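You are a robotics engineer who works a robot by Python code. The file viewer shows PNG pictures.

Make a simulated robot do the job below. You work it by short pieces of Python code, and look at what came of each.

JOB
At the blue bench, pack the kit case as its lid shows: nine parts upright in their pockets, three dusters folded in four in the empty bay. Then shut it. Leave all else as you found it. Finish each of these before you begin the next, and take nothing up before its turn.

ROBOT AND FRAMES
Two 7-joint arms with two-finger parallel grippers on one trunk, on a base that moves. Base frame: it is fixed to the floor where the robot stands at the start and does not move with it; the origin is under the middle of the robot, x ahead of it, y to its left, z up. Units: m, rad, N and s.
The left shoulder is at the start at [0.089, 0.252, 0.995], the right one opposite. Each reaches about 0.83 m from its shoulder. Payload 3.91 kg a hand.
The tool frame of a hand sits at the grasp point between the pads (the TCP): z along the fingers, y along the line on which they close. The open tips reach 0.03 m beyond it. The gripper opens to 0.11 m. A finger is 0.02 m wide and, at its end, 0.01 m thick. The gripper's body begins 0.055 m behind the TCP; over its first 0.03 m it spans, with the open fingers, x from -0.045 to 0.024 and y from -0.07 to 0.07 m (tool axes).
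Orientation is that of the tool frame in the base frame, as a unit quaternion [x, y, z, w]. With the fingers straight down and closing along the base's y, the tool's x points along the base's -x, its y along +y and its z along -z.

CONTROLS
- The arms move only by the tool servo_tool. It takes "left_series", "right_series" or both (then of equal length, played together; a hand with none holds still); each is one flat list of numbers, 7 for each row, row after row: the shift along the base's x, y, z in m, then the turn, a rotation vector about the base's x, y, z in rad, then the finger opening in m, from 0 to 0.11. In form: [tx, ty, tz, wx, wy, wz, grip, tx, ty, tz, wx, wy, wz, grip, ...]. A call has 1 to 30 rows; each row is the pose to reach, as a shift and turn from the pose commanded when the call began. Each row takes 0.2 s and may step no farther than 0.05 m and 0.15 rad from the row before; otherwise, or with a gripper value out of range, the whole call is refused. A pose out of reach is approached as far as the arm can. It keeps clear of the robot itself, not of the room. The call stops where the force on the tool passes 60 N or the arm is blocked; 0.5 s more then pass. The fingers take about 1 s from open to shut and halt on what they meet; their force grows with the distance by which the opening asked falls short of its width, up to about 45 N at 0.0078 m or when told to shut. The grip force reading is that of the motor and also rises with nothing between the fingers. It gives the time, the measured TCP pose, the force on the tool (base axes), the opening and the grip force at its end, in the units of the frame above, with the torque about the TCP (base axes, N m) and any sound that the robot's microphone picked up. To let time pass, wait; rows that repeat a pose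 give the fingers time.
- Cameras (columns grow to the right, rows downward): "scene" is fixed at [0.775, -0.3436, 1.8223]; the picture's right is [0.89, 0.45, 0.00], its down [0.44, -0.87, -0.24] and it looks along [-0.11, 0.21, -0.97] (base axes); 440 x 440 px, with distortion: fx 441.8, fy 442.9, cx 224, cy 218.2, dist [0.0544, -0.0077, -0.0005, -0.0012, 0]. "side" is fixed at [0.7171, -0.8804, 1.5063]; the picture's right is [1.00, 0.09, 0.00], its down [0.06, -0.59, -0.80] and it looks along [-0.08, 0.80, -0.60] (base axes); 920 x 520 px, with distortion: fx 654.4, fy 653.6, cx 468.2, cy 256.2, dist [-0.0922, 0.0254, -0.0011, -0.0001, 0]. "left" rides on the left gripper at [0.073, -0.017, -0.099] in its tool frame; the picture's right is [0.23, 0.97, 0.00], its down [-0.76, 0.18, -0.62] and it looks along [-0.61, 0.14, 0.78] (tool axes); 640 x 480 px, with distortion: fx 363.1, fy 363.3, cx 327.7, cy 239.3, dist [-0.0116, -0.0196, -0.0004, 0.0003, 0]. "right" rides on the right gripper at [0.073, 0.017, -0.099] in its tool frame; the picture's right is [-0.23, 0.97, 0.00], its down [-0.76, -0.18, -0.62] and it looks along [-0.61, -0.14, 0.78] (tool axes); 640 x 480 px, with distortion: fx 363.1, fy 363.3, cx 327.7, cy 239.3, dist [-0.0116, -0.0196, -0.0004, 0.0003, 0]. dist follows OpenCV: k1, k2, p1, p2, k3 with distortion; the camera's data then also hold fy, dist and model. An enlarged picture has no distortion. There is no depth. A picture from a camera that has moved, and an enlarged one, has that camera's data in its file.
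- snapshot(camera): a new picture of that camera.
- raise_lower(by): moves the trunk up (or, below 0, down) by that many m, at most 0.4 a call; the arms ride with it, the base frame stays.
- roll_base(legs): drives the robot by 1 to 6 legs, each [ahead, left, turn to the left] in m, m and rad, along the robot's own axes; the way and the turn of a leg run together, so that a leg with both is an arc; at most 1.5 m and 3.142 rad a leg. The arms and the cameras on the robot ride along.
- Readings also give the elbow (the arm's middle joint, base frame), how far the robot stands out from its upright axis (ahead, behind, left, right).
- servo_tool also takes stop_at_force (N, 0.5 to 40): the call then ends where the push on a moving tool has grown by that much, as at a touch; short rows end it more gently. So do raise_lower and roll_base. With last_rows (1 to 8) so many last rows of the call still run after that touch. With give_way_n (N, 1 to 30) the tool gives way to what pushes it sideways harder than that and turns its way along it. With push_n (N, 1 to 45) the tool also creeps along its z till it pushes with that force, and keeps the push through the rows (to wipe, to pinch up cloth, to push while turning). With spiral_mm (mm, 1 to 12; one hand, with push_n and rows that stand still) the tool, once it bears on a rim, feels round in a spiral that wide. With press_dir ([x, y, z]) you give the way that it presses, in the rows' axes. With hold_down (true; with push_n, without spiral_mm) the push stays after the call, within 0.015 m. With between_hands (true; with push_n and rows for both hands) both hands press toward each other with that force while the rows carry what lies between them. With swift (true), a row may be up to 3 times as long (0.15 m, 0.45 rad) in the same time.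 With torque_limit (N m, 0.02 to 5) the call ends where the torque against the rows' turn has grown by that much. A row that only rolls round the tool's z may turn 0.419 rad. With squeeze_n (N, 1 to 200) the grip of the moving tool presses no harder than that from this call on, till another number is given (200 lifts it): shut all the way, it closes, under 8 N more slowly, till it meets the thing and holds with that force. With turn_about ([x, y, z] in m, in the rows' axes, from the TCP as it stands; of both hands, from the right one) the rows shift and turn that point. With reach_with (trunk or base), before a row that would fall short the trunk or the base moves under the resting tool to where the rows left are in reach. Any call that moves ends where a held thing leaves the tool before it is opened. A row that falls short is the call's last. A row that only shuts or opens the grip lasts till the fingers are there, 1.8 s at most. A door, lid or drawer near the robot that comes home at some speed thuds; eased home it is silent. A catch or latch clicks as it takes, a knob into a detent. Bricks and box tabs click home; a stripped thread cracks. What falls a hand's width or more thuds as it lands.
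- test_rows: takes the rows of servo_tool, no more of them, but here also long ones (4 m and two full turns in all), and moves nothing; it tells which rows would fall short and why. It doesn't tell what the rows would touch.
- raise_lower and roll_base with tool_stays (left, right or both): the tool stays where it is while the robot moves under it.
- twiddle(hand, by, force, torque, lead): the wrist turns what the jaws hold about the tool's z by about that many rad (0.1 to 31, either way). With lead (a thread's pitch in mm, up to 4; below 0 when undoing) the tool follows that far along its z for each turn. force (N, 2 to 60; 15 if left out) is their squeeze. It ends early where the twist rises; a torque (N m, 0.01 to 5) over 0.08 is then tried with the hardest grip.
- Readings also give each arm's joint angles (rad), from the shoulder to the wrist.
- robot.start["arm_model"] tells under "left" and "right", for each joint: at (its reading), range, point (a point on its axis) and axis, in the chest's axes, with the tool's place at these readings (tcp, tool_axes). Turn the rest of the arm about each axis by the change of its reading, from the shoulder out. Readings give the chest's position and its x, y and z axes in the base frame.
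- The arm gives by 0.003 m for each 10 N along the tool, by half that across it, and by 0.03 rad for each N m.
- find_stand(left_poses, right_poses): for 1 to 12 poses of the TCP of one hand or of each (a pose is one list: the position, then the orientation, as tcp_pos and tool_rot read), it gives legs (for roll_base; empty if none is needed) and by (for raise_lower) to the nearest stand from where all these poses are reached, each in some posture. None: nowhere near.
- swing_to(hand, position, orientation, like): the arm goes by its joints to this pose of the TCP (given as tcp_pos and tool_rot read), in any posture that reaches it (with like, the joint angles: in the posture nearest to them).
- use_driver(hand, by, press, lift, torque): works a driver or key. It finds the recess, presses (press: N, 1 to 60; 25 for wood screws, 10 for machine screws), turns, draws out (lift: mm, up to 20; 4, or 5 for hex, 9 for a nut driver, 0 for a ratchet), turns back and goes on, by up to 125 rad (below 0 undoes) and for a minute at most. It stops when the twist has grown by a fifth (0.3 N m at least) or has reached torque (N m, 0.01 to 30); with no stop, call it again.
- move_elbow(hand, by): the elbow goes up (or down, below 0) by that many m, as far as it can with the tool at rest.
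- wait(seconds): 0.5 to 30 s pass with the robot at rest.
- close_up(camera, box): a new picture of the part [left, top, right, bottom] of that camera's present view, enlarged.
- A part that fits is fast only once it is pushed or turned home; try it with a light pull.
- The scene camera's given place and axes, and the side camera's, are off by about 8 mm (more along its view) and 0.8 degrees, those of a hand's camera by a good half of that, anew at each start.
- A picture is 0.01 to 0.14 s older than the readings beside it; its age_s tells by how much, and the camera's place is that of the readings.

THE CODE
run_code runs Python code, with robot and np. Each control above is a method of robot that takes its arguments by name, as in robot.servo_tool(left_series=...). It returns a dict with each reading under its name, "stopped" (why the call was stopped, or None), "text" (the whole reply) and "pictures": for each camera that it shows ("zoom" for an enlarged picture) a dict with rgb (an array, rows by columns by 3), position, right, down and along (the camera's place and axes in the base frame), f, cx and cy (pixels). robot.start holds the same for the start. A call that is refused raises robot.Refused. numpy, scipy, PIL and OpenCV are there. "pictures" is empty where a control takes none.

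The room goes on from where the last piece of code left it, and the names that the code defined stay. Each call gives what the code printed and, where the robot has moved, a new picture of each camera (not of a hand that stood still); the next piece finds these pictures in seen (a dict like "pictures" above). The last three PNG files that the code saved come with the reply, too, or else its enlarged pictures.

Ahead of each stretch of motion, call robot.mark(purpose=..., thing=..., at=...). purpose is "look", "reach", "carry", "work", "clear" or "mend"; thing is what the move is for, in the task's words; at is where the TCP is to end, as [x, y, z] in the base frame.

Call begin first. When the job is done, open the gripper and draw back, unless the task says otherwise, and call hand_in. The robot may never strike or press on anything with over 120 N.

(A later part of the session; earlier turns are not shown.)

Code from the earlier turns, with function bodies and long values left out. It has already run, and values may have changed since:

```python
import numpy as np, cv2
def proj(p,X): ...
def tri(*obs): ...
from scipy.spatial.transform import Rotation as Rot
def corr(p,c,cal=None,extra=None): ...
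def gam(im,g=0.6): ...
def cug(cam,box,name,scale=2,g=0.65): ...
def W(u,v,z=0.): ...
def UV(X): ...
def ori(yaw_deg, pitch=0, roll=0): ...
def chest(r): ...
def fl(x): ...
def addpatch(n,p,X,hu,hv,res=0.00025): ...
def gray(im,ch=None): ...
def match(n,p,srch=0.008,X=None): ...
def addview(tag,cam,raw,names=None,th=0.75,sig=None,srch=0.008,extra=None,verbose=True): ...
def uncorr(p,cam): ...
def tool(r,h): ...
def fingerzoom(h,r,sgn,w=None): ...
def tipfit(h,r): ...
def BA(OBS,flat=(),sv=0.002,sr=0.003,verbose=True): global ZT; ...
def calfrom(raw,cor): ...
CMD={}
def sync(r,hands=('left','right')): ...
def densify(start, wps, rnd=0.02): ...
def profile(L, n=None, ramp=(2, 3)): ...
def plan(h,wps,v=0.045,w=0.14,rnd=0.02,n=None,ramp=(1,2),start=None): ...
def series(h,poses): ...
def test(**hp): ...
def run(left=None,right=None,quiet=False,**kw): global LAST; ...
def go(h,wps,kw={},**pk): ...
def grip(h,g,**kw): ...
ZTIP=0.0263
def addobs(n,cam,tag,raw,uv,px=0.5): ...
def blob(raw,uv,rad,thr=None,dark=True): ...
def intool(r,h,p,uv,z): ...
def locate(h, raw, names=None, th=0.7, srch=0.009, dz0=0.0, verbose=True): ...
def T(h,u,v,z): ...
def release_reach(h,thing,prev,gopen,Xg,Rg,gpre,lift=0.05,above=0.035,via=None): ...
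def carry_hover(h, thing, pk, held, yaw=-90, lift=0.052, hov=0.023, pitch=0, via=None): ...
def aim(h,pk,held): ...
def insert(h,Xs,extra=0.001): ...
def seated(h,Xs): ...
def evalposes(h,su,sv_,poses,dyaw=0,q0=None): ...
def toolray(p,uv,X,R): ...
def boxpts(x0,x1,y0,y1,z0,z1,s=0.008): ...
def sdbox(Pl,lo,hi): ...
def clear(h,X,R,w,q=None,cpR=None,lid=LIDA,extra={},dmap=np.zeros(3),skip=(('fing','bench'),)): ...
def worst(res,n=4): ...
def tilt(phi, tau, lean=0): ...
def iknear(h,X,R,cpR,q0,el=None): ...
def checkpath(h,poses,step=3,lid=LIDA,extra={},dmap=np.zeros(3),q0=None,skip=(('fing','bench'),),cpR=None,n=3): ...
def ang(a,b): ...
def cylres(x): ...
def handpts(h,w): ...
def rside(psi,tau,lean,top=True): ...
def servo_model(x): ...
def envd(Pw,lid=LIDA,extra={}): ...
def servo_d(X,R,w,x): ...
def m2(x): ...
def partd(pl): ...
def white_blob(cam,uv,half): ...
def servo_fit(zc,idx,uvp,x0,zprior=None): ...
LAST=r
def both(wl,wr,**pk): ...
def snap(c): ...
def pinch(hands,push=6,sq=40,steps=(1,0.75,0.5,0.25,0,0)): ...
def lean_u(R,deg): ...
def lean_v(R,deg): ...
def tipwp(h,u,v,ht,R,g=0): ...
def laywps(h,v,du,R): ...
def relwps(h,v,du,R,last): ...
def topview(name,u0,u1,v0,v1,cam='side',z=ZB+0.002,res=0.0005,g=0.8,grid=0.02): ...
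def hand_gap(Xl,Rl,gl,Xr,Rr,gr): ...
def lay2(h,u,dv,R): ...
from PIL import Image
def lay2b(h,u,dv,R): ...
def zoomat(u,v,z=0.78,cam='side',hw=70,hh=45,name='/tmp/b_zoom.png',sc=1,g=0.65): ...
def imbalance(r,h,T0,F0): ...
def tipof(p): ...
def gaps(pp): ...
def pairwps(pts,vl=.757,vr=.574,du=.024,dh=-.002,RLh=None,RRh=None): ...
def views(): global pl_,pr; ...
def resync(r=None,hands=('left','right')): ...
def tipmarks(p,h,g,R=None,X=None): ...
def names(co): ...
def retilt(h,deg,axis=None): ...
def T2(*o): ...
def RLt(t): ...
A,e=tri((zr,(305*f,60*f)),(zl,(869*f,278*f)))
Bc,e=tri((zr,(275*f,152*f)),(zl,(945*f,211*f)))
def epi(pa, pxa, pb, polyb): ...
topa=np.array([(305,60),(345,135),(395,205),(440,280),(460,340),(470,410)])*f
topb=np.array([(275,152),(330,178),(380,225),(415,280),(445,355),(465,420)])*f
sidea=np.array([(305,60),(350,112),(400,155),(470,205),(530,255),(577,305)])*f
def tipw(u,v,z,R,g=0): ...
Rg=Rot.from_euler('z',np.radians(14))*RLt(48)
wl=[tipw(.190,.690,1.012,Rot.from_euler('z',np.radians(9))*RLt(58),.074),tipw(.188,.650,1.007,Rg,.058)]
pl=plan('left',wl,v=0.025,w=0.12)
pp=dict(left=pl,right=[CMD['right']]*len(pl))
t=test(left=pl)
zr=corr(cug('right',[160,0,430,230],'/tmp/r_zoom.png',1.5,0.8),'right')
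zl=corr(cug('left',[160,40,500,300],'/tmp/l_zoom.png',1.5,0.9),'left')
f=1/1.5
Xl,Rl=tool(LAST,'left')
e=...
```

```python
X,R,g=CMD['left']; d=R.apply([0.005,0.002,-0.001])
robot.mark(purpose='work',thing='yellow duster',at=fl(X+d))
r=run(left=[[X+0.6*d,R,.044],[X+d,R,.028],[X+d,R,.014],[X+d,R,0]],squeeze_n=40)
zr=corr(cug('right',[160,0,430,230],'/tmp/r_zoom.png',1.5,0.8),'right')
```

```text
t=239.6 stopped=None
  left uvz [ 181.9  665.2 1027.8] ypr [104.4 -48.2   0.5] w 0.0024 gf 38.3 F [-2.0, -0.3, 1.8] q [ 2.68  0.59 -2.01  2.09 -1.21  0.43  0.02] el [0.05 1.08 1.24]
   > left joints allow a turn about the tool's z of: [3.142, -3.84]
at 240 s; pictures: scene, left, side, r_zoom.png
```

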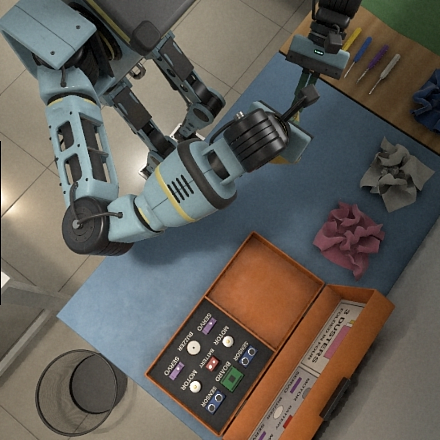

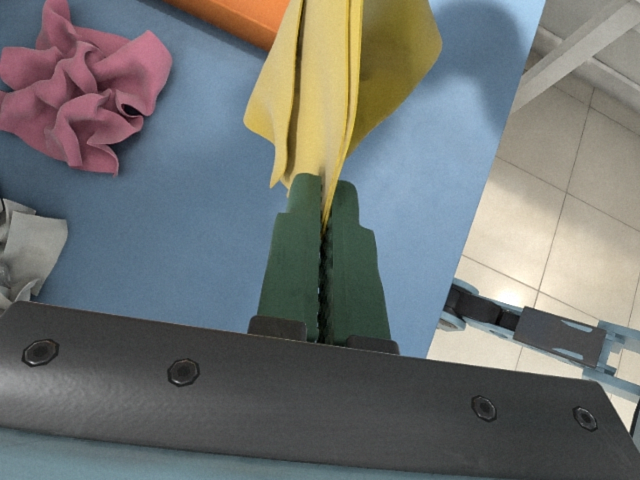

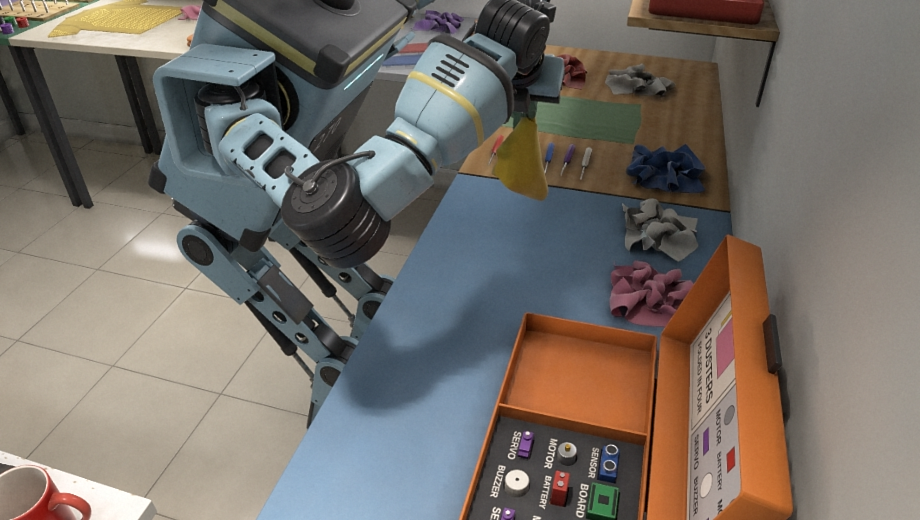

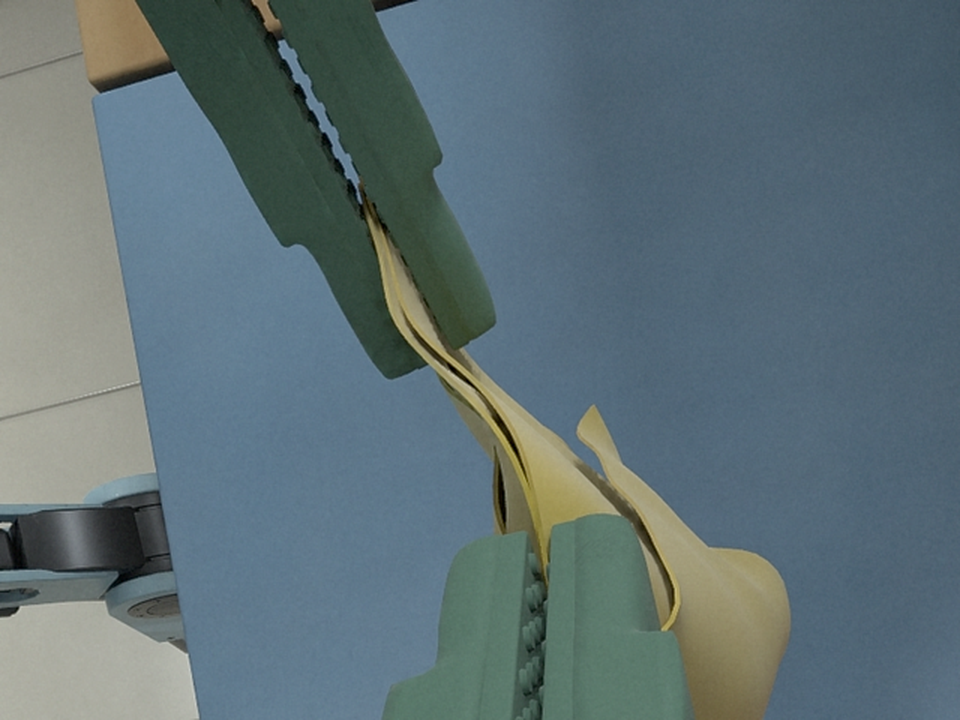

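```python
resync()
wl=[tipw(.192,.672,1.04,Rot.from_euler('z',np.radians(7))*RLt(35)),tipw(.200,.680,1.075,RLt(20))]
pl=plan('left',wl,v=0.025,w=0.12,ramp=(1,1))
XR,RRc,_=CMD['right']
st=[XR,RRc,.03]
pr_=plan('right',[tipw(.208,.555,1.075,lean_v(ori(-90),43),.05),tipw(.205,.545,1.02,lean_v(ori(-90),50),.07)],start=st,v=0.025)
pp=dict(left=pl+[pl[-1]]*(1+len(pr_)),right=[CMD['right']]*len(pl)+[st]+pr_)
t=test(**pp); print(t,gaps(pp)); checkpath('left',pl,3); assert 'every row' in t
assert max(d for _,d in gaps(pp)[:len(pl)])<110
robot.mark(purpose='mend',thing='yellow duster',at=fl(pr_[-1][0]))
r=run(**pp); resync()
zs=zoomat(.2,.64,z=.93,hw=80,hh=85,sc=1.3)
```

```text
every row is in reach [(86, 99), (86, 100), (86, 101), (76, 100), (63, 99), (55, 100), (55, 100), (71, 113), (93, 126), (109, 134), (122, 141), (129, 145)]
0 [ 184.  671. 1037.] e0.000 m0.30 el [0.05 1.09 1.23] [('fore-shelf', 131), ('wrist-shelf', 136), ('body-shelf', 148)]
3 [ 194.  688. 1077.] e0.000 m0.26 el [0.06 1.06 1.25] [('fore-shelf', 119), ('wrist-shelf', 129), ('body-shelf', 135)]
5 [ 200.  689. 1100.] e0.000 m0.22 el [0.06 1.03 1.27] [('fore-shelf', 130), ('body-shelf', 145), ('wrist-shelf', 148)]
t=243.4 stopped=None
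  left uvz [ 199.9  688.9 1100.5] ypr [ 89.7 -19.9  -0.3] w 0.0024 gf 39.0 F [-1.2, 0.0, 0.7] q [ 2.7   0.42 -1.77  1.68 -0.9   1.25 -0.39] el [0.06 1.03 1.26]
  right uvz [ 204.7  525.1 1037. ] ypr [-89.8 -49.9   0.2] w 0.0696 gf 0.1 F [-0.5, 0.1, 0.2] q [ 1.8   0.92 -0.96  1.94 -1.13  1.25 -0.6 ] el [0.02 0.17 1.04]
   > left joints allow a turn about the tool's z of: [2.793, -3.491] | right joints allow a turn about the tool's z of: [4.363, -2.443]
at 245 s; pictures: scene, right, left, side, b_zoom.png
```

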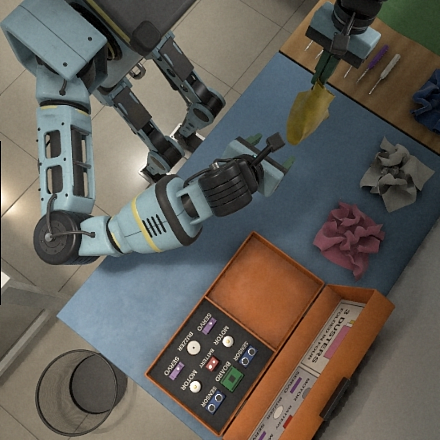

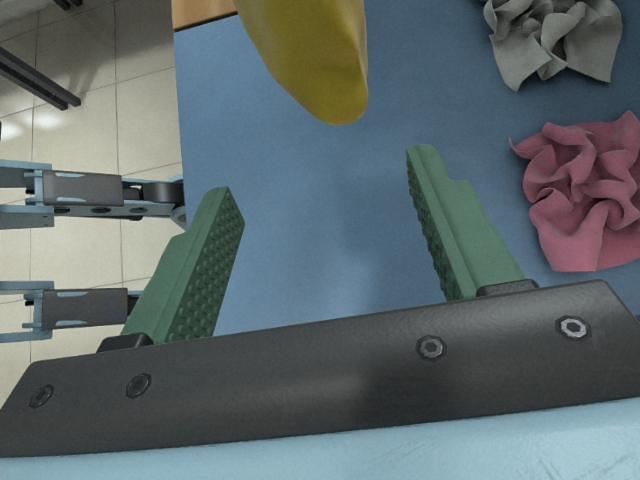

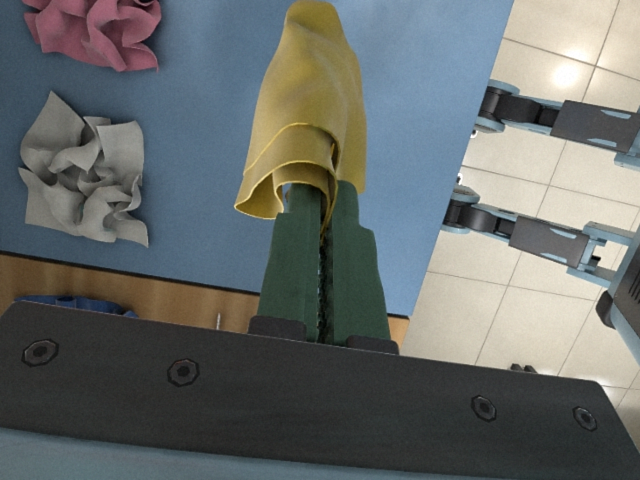

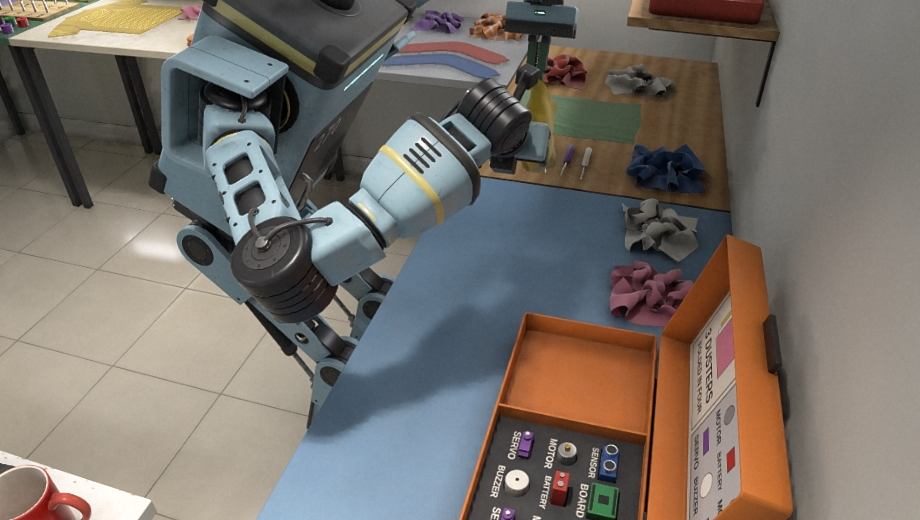

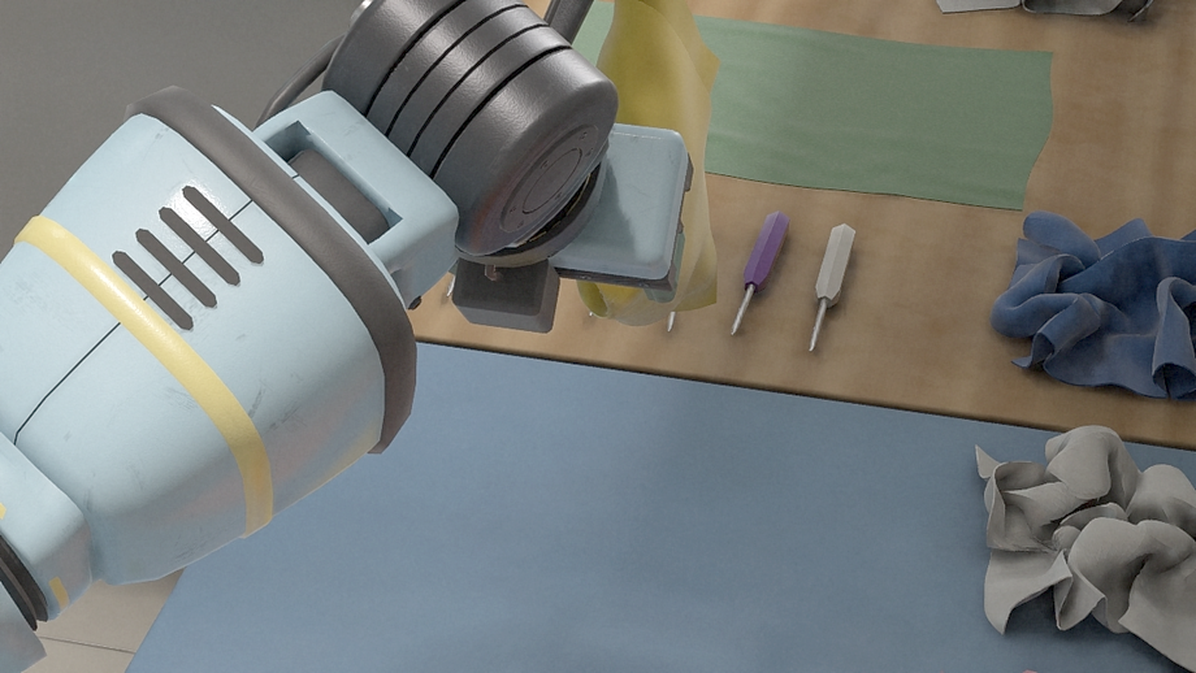

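```python
zl=corr(cug('left',[200,0,420,250],'/tmp/l_zoom.png',1.9,0.9),'left')
zc=zoomat(.2,.66,z=1.0,cam='scene',hw=40,hh=45,name='/tmp/c_zoom.png',sc=2)
zs=zoomat(.2,.66,z=1.0,hw=40,hh=70,sc=1.6)
```

```text
at 245 s; pictures: l_zoom.png, c_zoom.png, b_zoom.png
```

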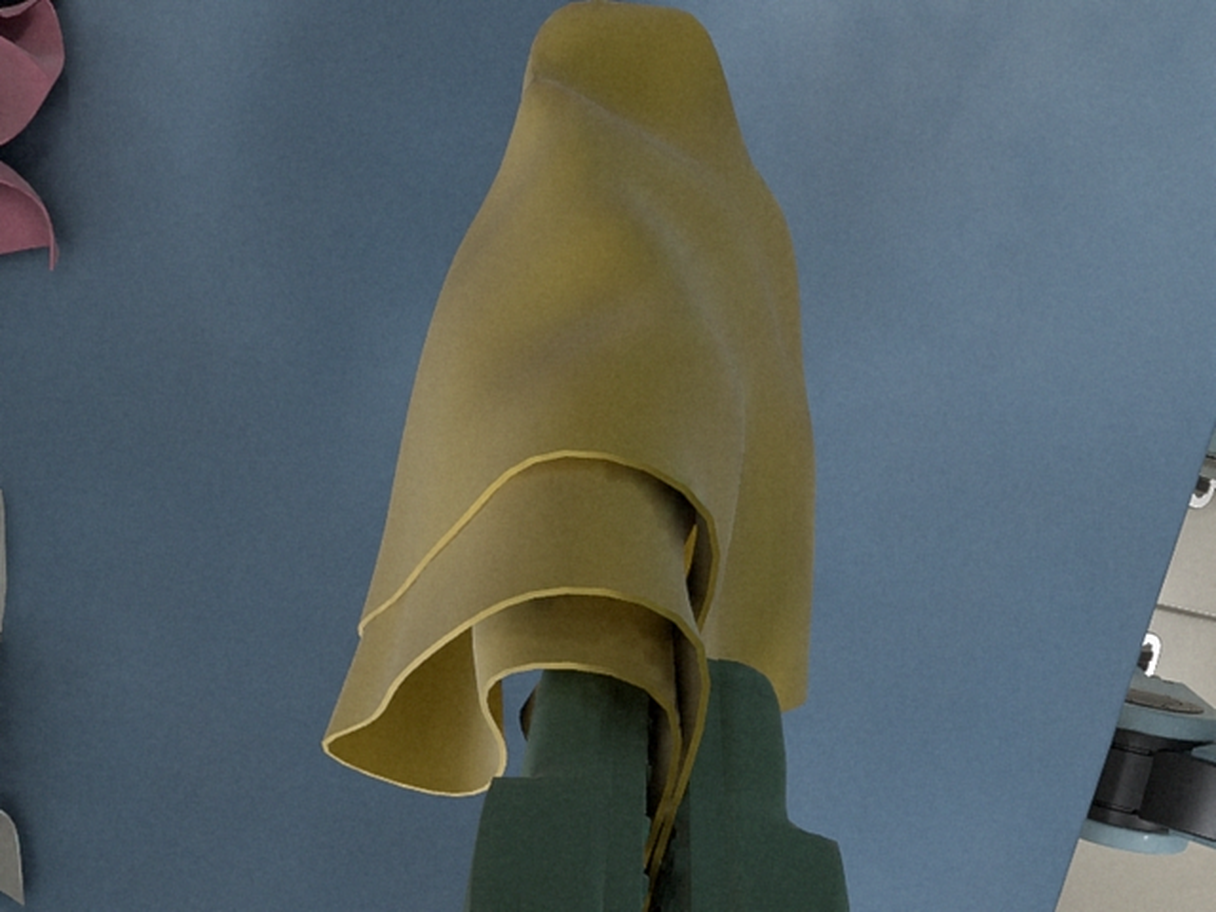

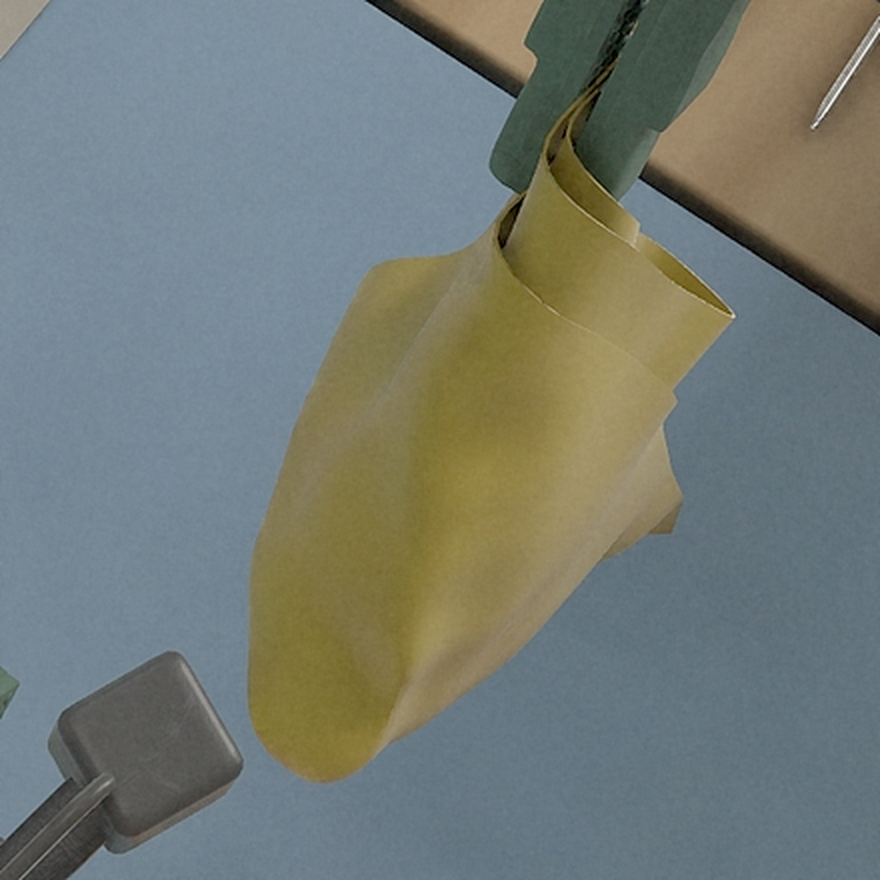

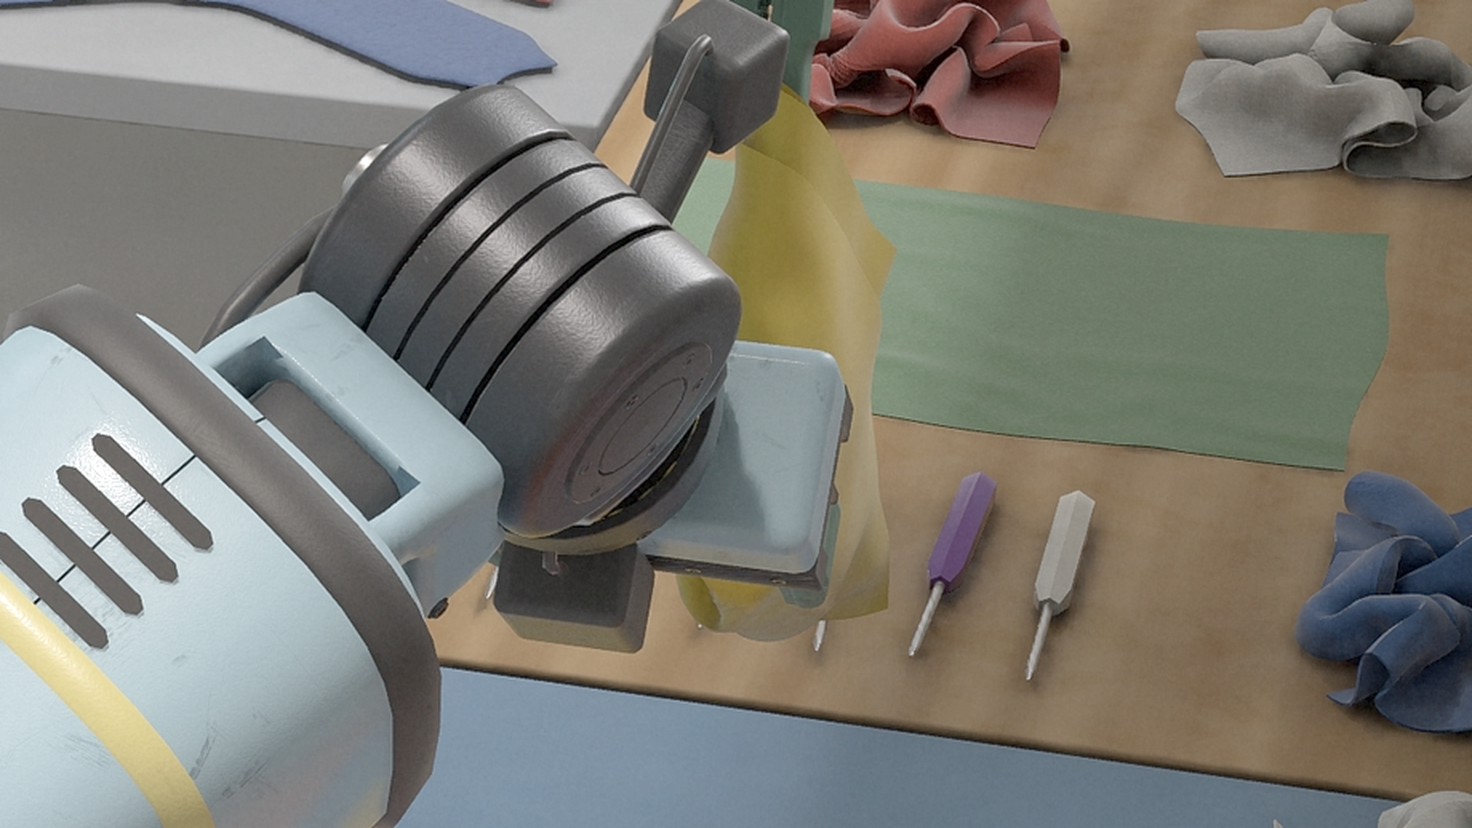

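```python
print('low corner',T2((zc,(672/2,532/2)),(zs,(888/1.6,608/1.6))))
print('inner spine top',T2((zc,(735/2,317/2)),(zl,(324/1.9,743/1.9))),T2((zs,(895/1.6,247/1.6)),(zl,(324/1.9,743/1.9))))
print('outer spine top',T2((zc,(677/2,400/2)),(zl,(360/1.9,632/1.9))))
print('near bulge',T2((zc,(375/2,266/2)),(zl,(803/1.9,705/1.9))))
print('tip',T2((zc,(320/2,780/2)),(zl,(610/1.9,2/1.9))))
pr=snap('right'); print('tip',T2((zc,(320/2,780/2)),(pr,(340,124))))
zr=corr(cug('right',[215,0,395,140],'/tmp/r_zoom.png',1.5,0.7),'right')
zs2=zoomat(.215,.68,z=.93,hw=22,hh=22,sc=1.3,g=0.8)
```

```text
low corner (array([241., 723., 909.]), [0.0001, 0.0001])
inner spine top (array([ 239.,  697., 1039.]), [0.0008, 0.0008]) (array([ 238.,  697., 1041.]), [0.0011, 0.0011])
outer spine top (array([ 238.,  684., 1023.]), [0.0009, 0.0009])
near bulge (array([166., 687., 996.]), [0.0007, 0.0007])
tip (array([221., 589., 982.]), [0.0011, 0.0011])
tip (array([214., 610., 941.]), [0.0032, 0.0032])
at 245 s; pictures: r_zoom.png, b_zoom.png
```

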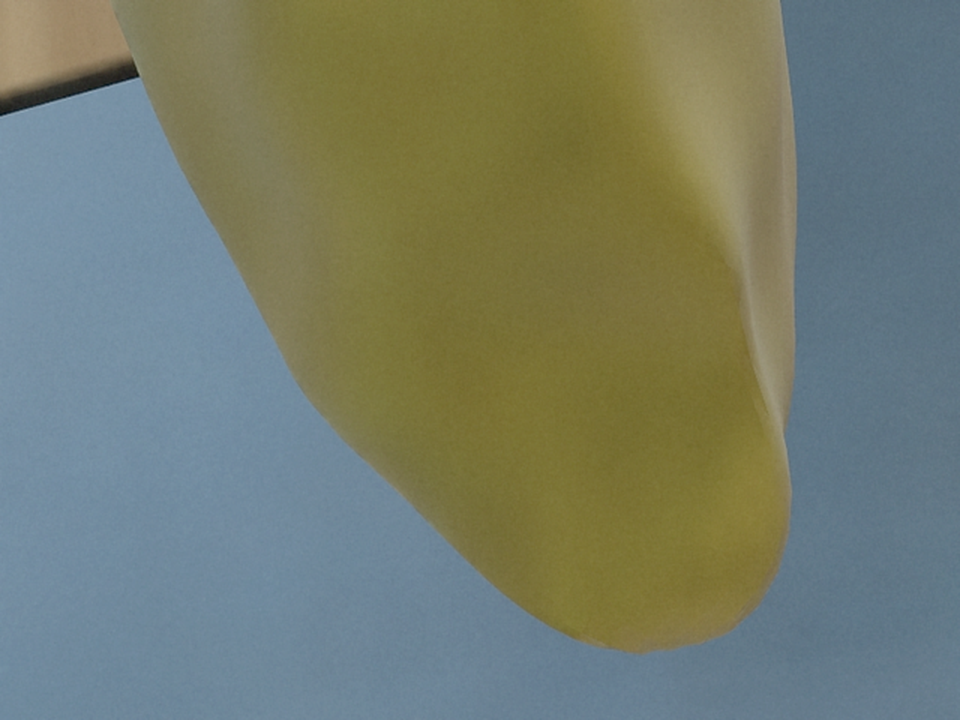

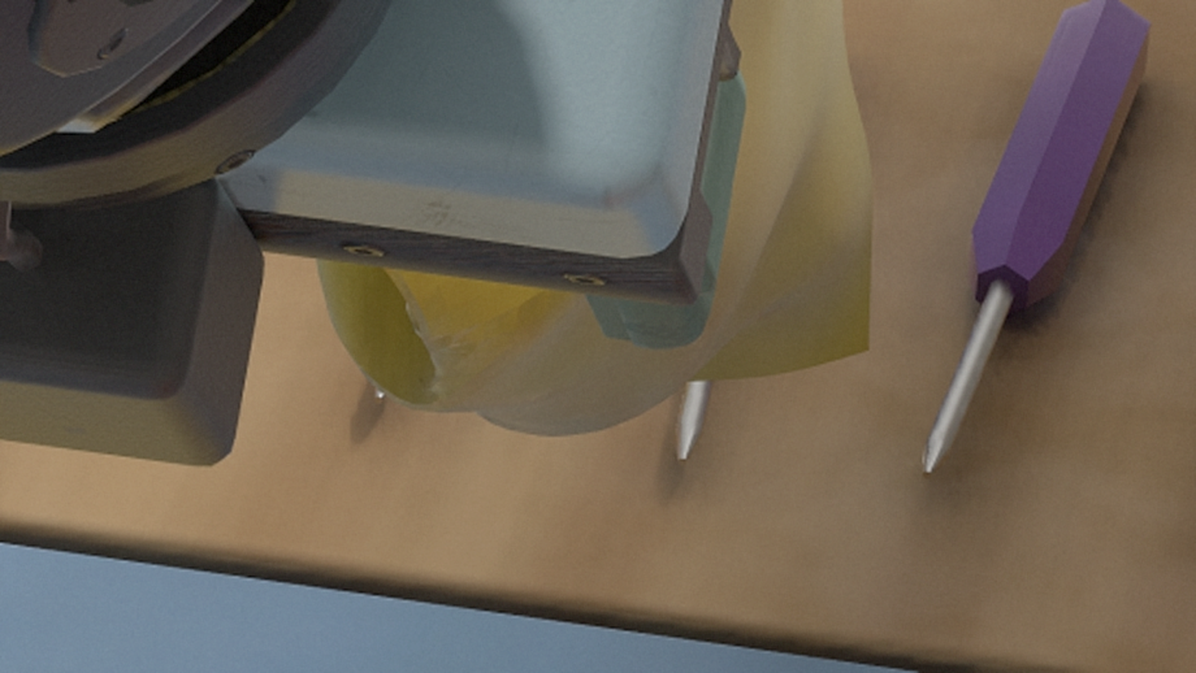

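```python
RLp=lean_v(ori(-50),-14)
wl=[tipw(.200,.690,1.07,lean_v(ori(20),-17)),tipw(.200,.700,1.065,RLp)]
wr=[tipw(.20,.51,.97,lean_v(ori(-90),65),.07),tipw(.20,.555,.905,lean_v(ori(-90),78),.07)]
pp=both(wl,wr,v=0.035,w=0.14)
t=test(**pp); print(t,len(pp['left']),gaps(pp)); checkpath('left',pp['left'],4); checkpath('right',pp['right'],4)
```

```text
every row is in reach 19 [(136, 150), (143, 157), (150, 164), (157, 171), (164, 179), (171, 186), (178, 193), (184, 199), (188, 203), (191, 205), (192, 205), (193, 206), (194, 207), (195, 208), (196, 210), (198, 211), (201, 213), (202, 215), (203, 215)]
0 [ 200.  690. 1100.] e0.000 m0.28 el [0.07 1.03 1.26] [('fore-shelf', 128), ('body-shelf', 146), ('wrist-shelf', 149)]
4 [ 200.  693. 1098.] e0.000 m0.35 el [0.08 1.03 1.24] [('fore-shelf', 123), ('wrist-shelf', 148), ('elbow-shelf', 150)]
8 [ 200.  697. 1095.] e0.000 m0.40 el [0.08 1.03 1.23] [('fore-shelf', 120), ('elbow-shelf', 143), ('body-shelf', 146)]
12 [ 200.  701. 1093.] e0.000 m0.46 el [0.09 1.03 1.21] [('fore-shelf', 116), ('body-shelf', 131), ('elbow-shelf', 136)]
16 [ 200.  705. 1091.] e0.000 m0.46 el [0.1  1.03 1.2 ] [('fore-shelf', 114), ('elbow-shelf', 132), ('body-shelf', 136)]
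18 [ 200.  706. 1091.] e0.000 m0.31 el [0.1  1.03 1.2 ] [('fore-shelf', 114), ('elbow-shelf', 131), ('body-shelf', 133)]
0 [ 204.  522. 1032.] e0.000 m0.57 el [0.01 0.16 1.04] [('elbow-bench', 208), ('upper-bench', 213), ('fing-case', 228)]
4 [ 202.  503. 1005.] e0.000 m0.56 el [-0.02  0.15  1.01] [('elbow-bench', 187), ('upper-bench', 192), ('body-case', 195)]
8 [200. 492. 976.] e0.000 m0.58 el [-0.04  0.14  0.99] [('body-case', 157), ('fing-case', 170), ('elbow-bench', 170)]
12 [200. 507. 947.] e0.000 m0.60 el [-0.05  0.15  0.97] [('body-case', 121), ('elbow-bench', 147), ('fing-case', 148)]
16 [200. 524. 919.] e0.000 m0.63 el [-0.05  0.16  0.94] [('body-case', 90), ('wrist-case', 116), ('elbow-bench', 119)]
18 [200. 529. 910.] e0.000 m0.65 el [-0.05  0.16  0.93] [('body-case', 82), ('wrist-case', 103), ('body-bench', 109)]
at 245 s; pictures: scene, side
```

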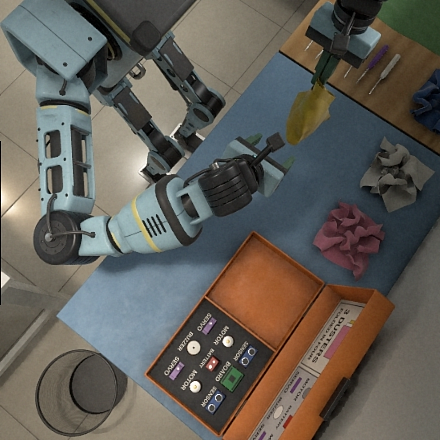

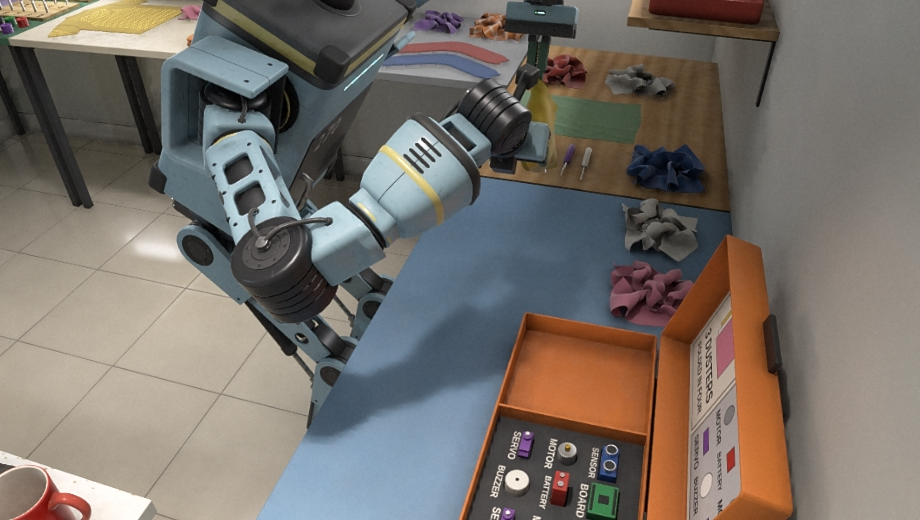

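```python
robot.mark(purpose='mend',thing='yellow duster',at=fl(pp['right'][-1][0]))
r=run(**pp); resync()
zs=zoomat(.2,.68,z=.95,hw=75,hh=75,sc=1.5)
zc=zoomat(.2,.69,z=.97,cam='scene',hw=45,hh=45,name='/tmp/c_zoom.png',sc=2)
pr=snap('right'); Image.fromarray(gam(pr['rgb'],.8)).resize((1280,960),Image.LANCZOS).save('/tmp/r.png')
```

```text
t=249.1 stopped=None
  left uvz [ 199.7  706.2 1090.5] ypr [-49.1  10.4  -9. ] w 0.0024 gf 39.0 F [-0.8, -0.6, 0.3] q [ 2.44  0.43 -1.44  1.68 -1.17  1.56 -2.69] el [0.1  1.03 1.2 ]
  right uvz [200.  528.7 910.1] ypr [-91.1 -77.8  -1.1] w 0.0696 gf 0.1 F [-0.1, -0.3, -0.2] q [ 1.22  0.94 -0.85  1.87 -0.81  0.9  -1.28] el [-0.05  0.16  0.94]
   > left joints allow a turn about the tool's z of: [0.349, -5.934] | right joints allow a turn about the tool's z of: [5.411, -1.92]
at 250 s; pictures: scene, right, left, side, b_zoom.png, c_zoom.png, r.png
```

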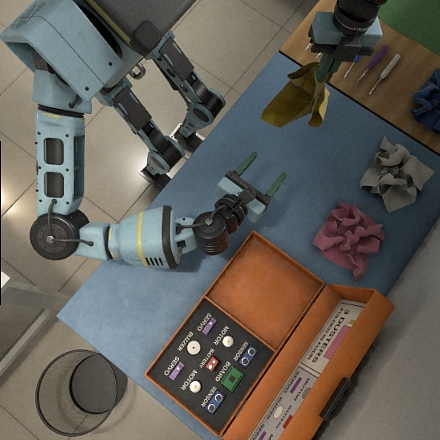

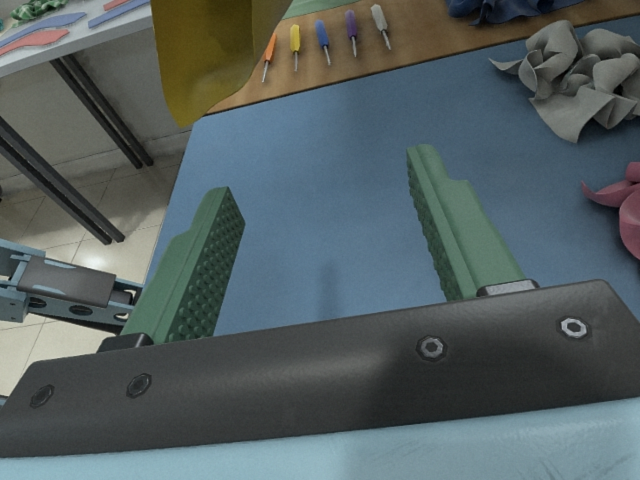

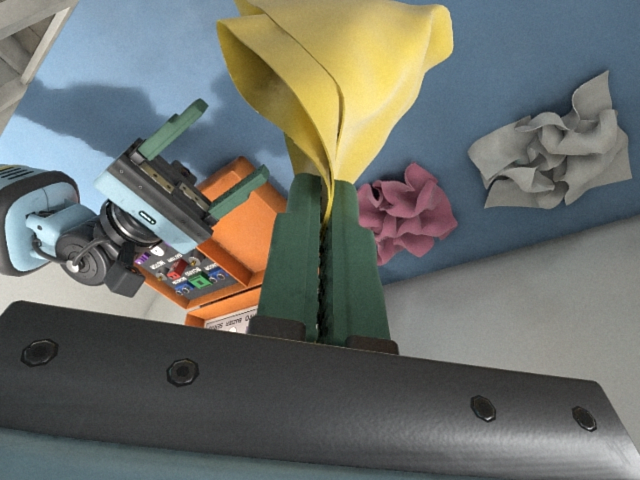

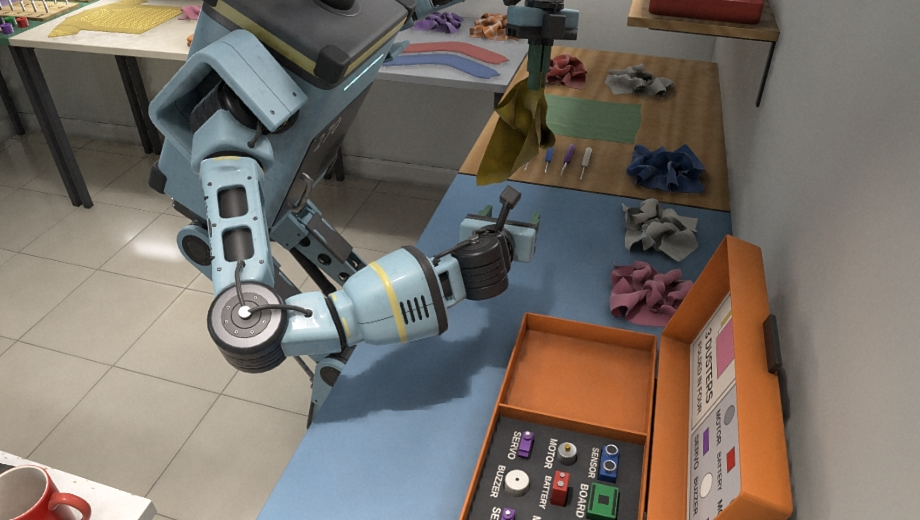

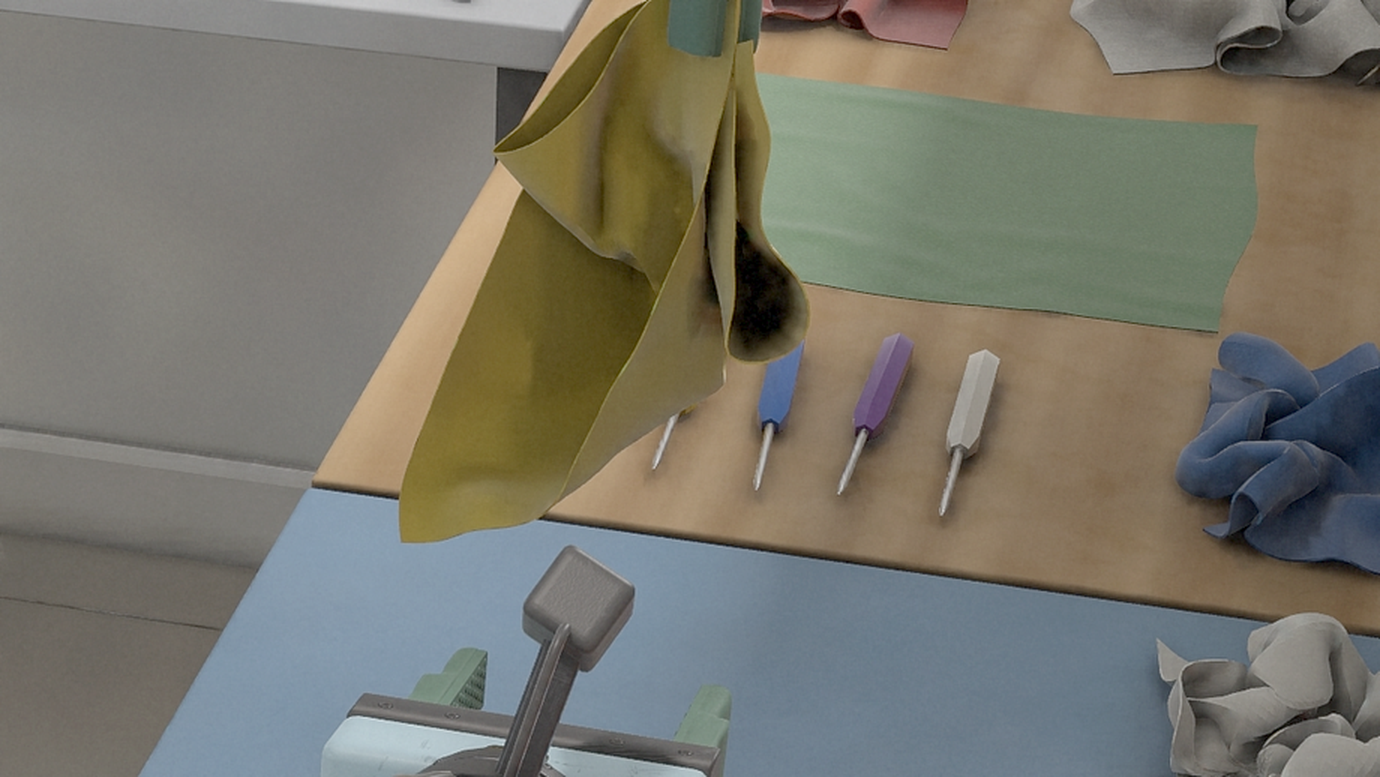

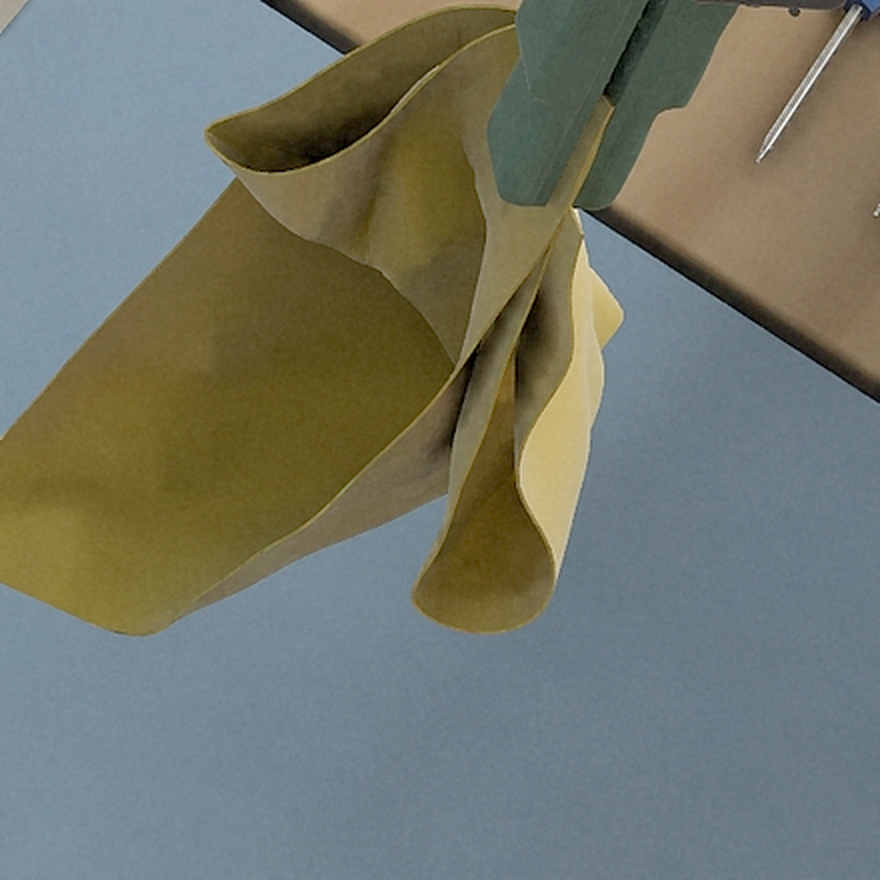

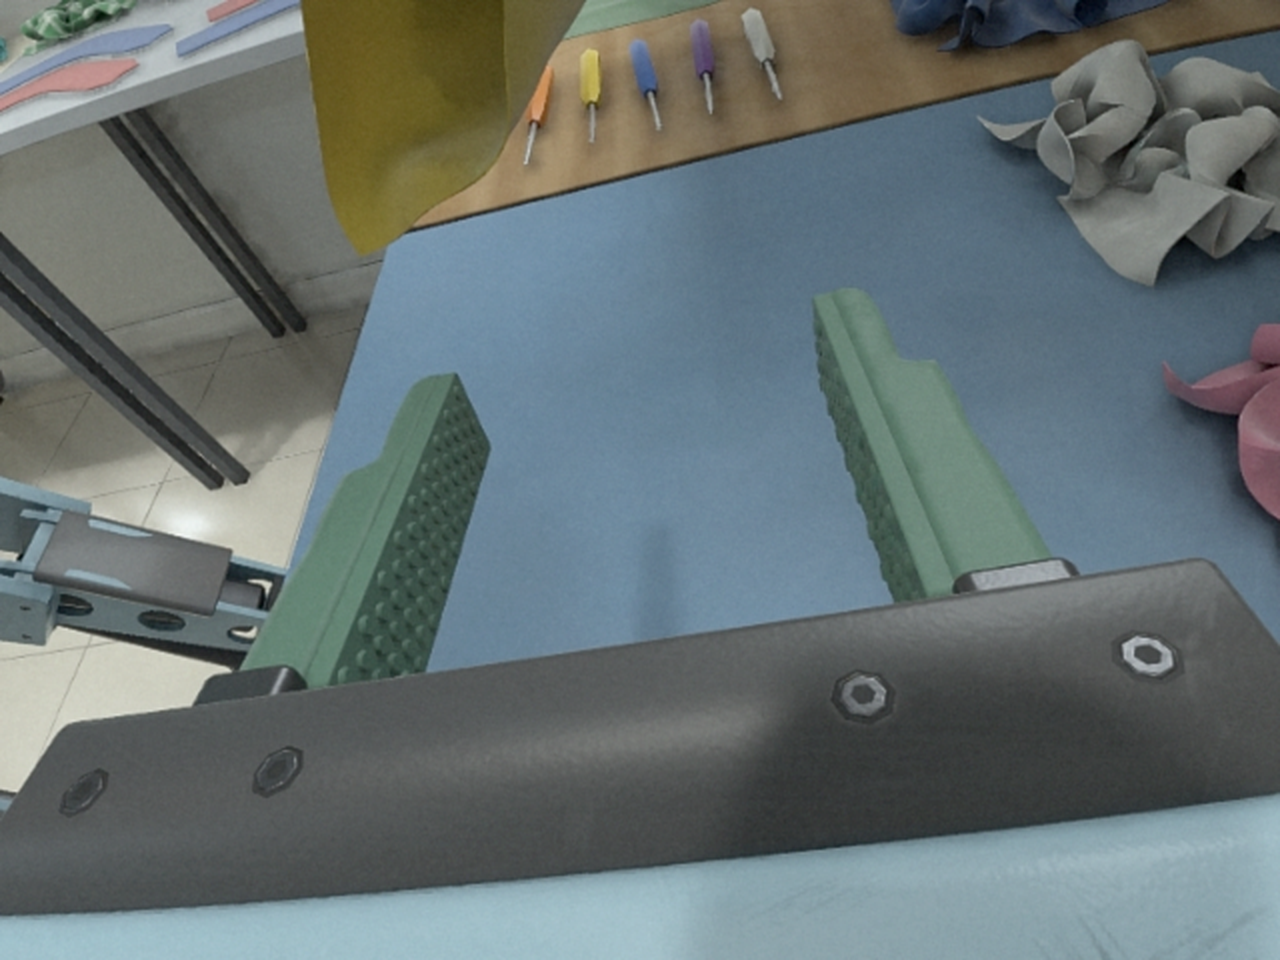

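```python
tp=UV(tipof(CMD['left']))
z1=zoomat(tp[0],tp[1],z=tp[2]-.005,hw=16,hh=16,sc=1.6,g=0.6,name='/tmp/b_zoom.png')
z2=zoomat(tp[0],tp[1],z=tp[2],cam='scene',hw=14,hh=14,name='/tmp/c_zoom.png',sc=1.8)
z3=corr(cug('left',[270,110,390,240],'/tmp/l_zoom.png',1.6,0.9),'left')
```

```text
at 250 s; pictures: b_zoom.png, c_zoom.png, l_zoom.png
```

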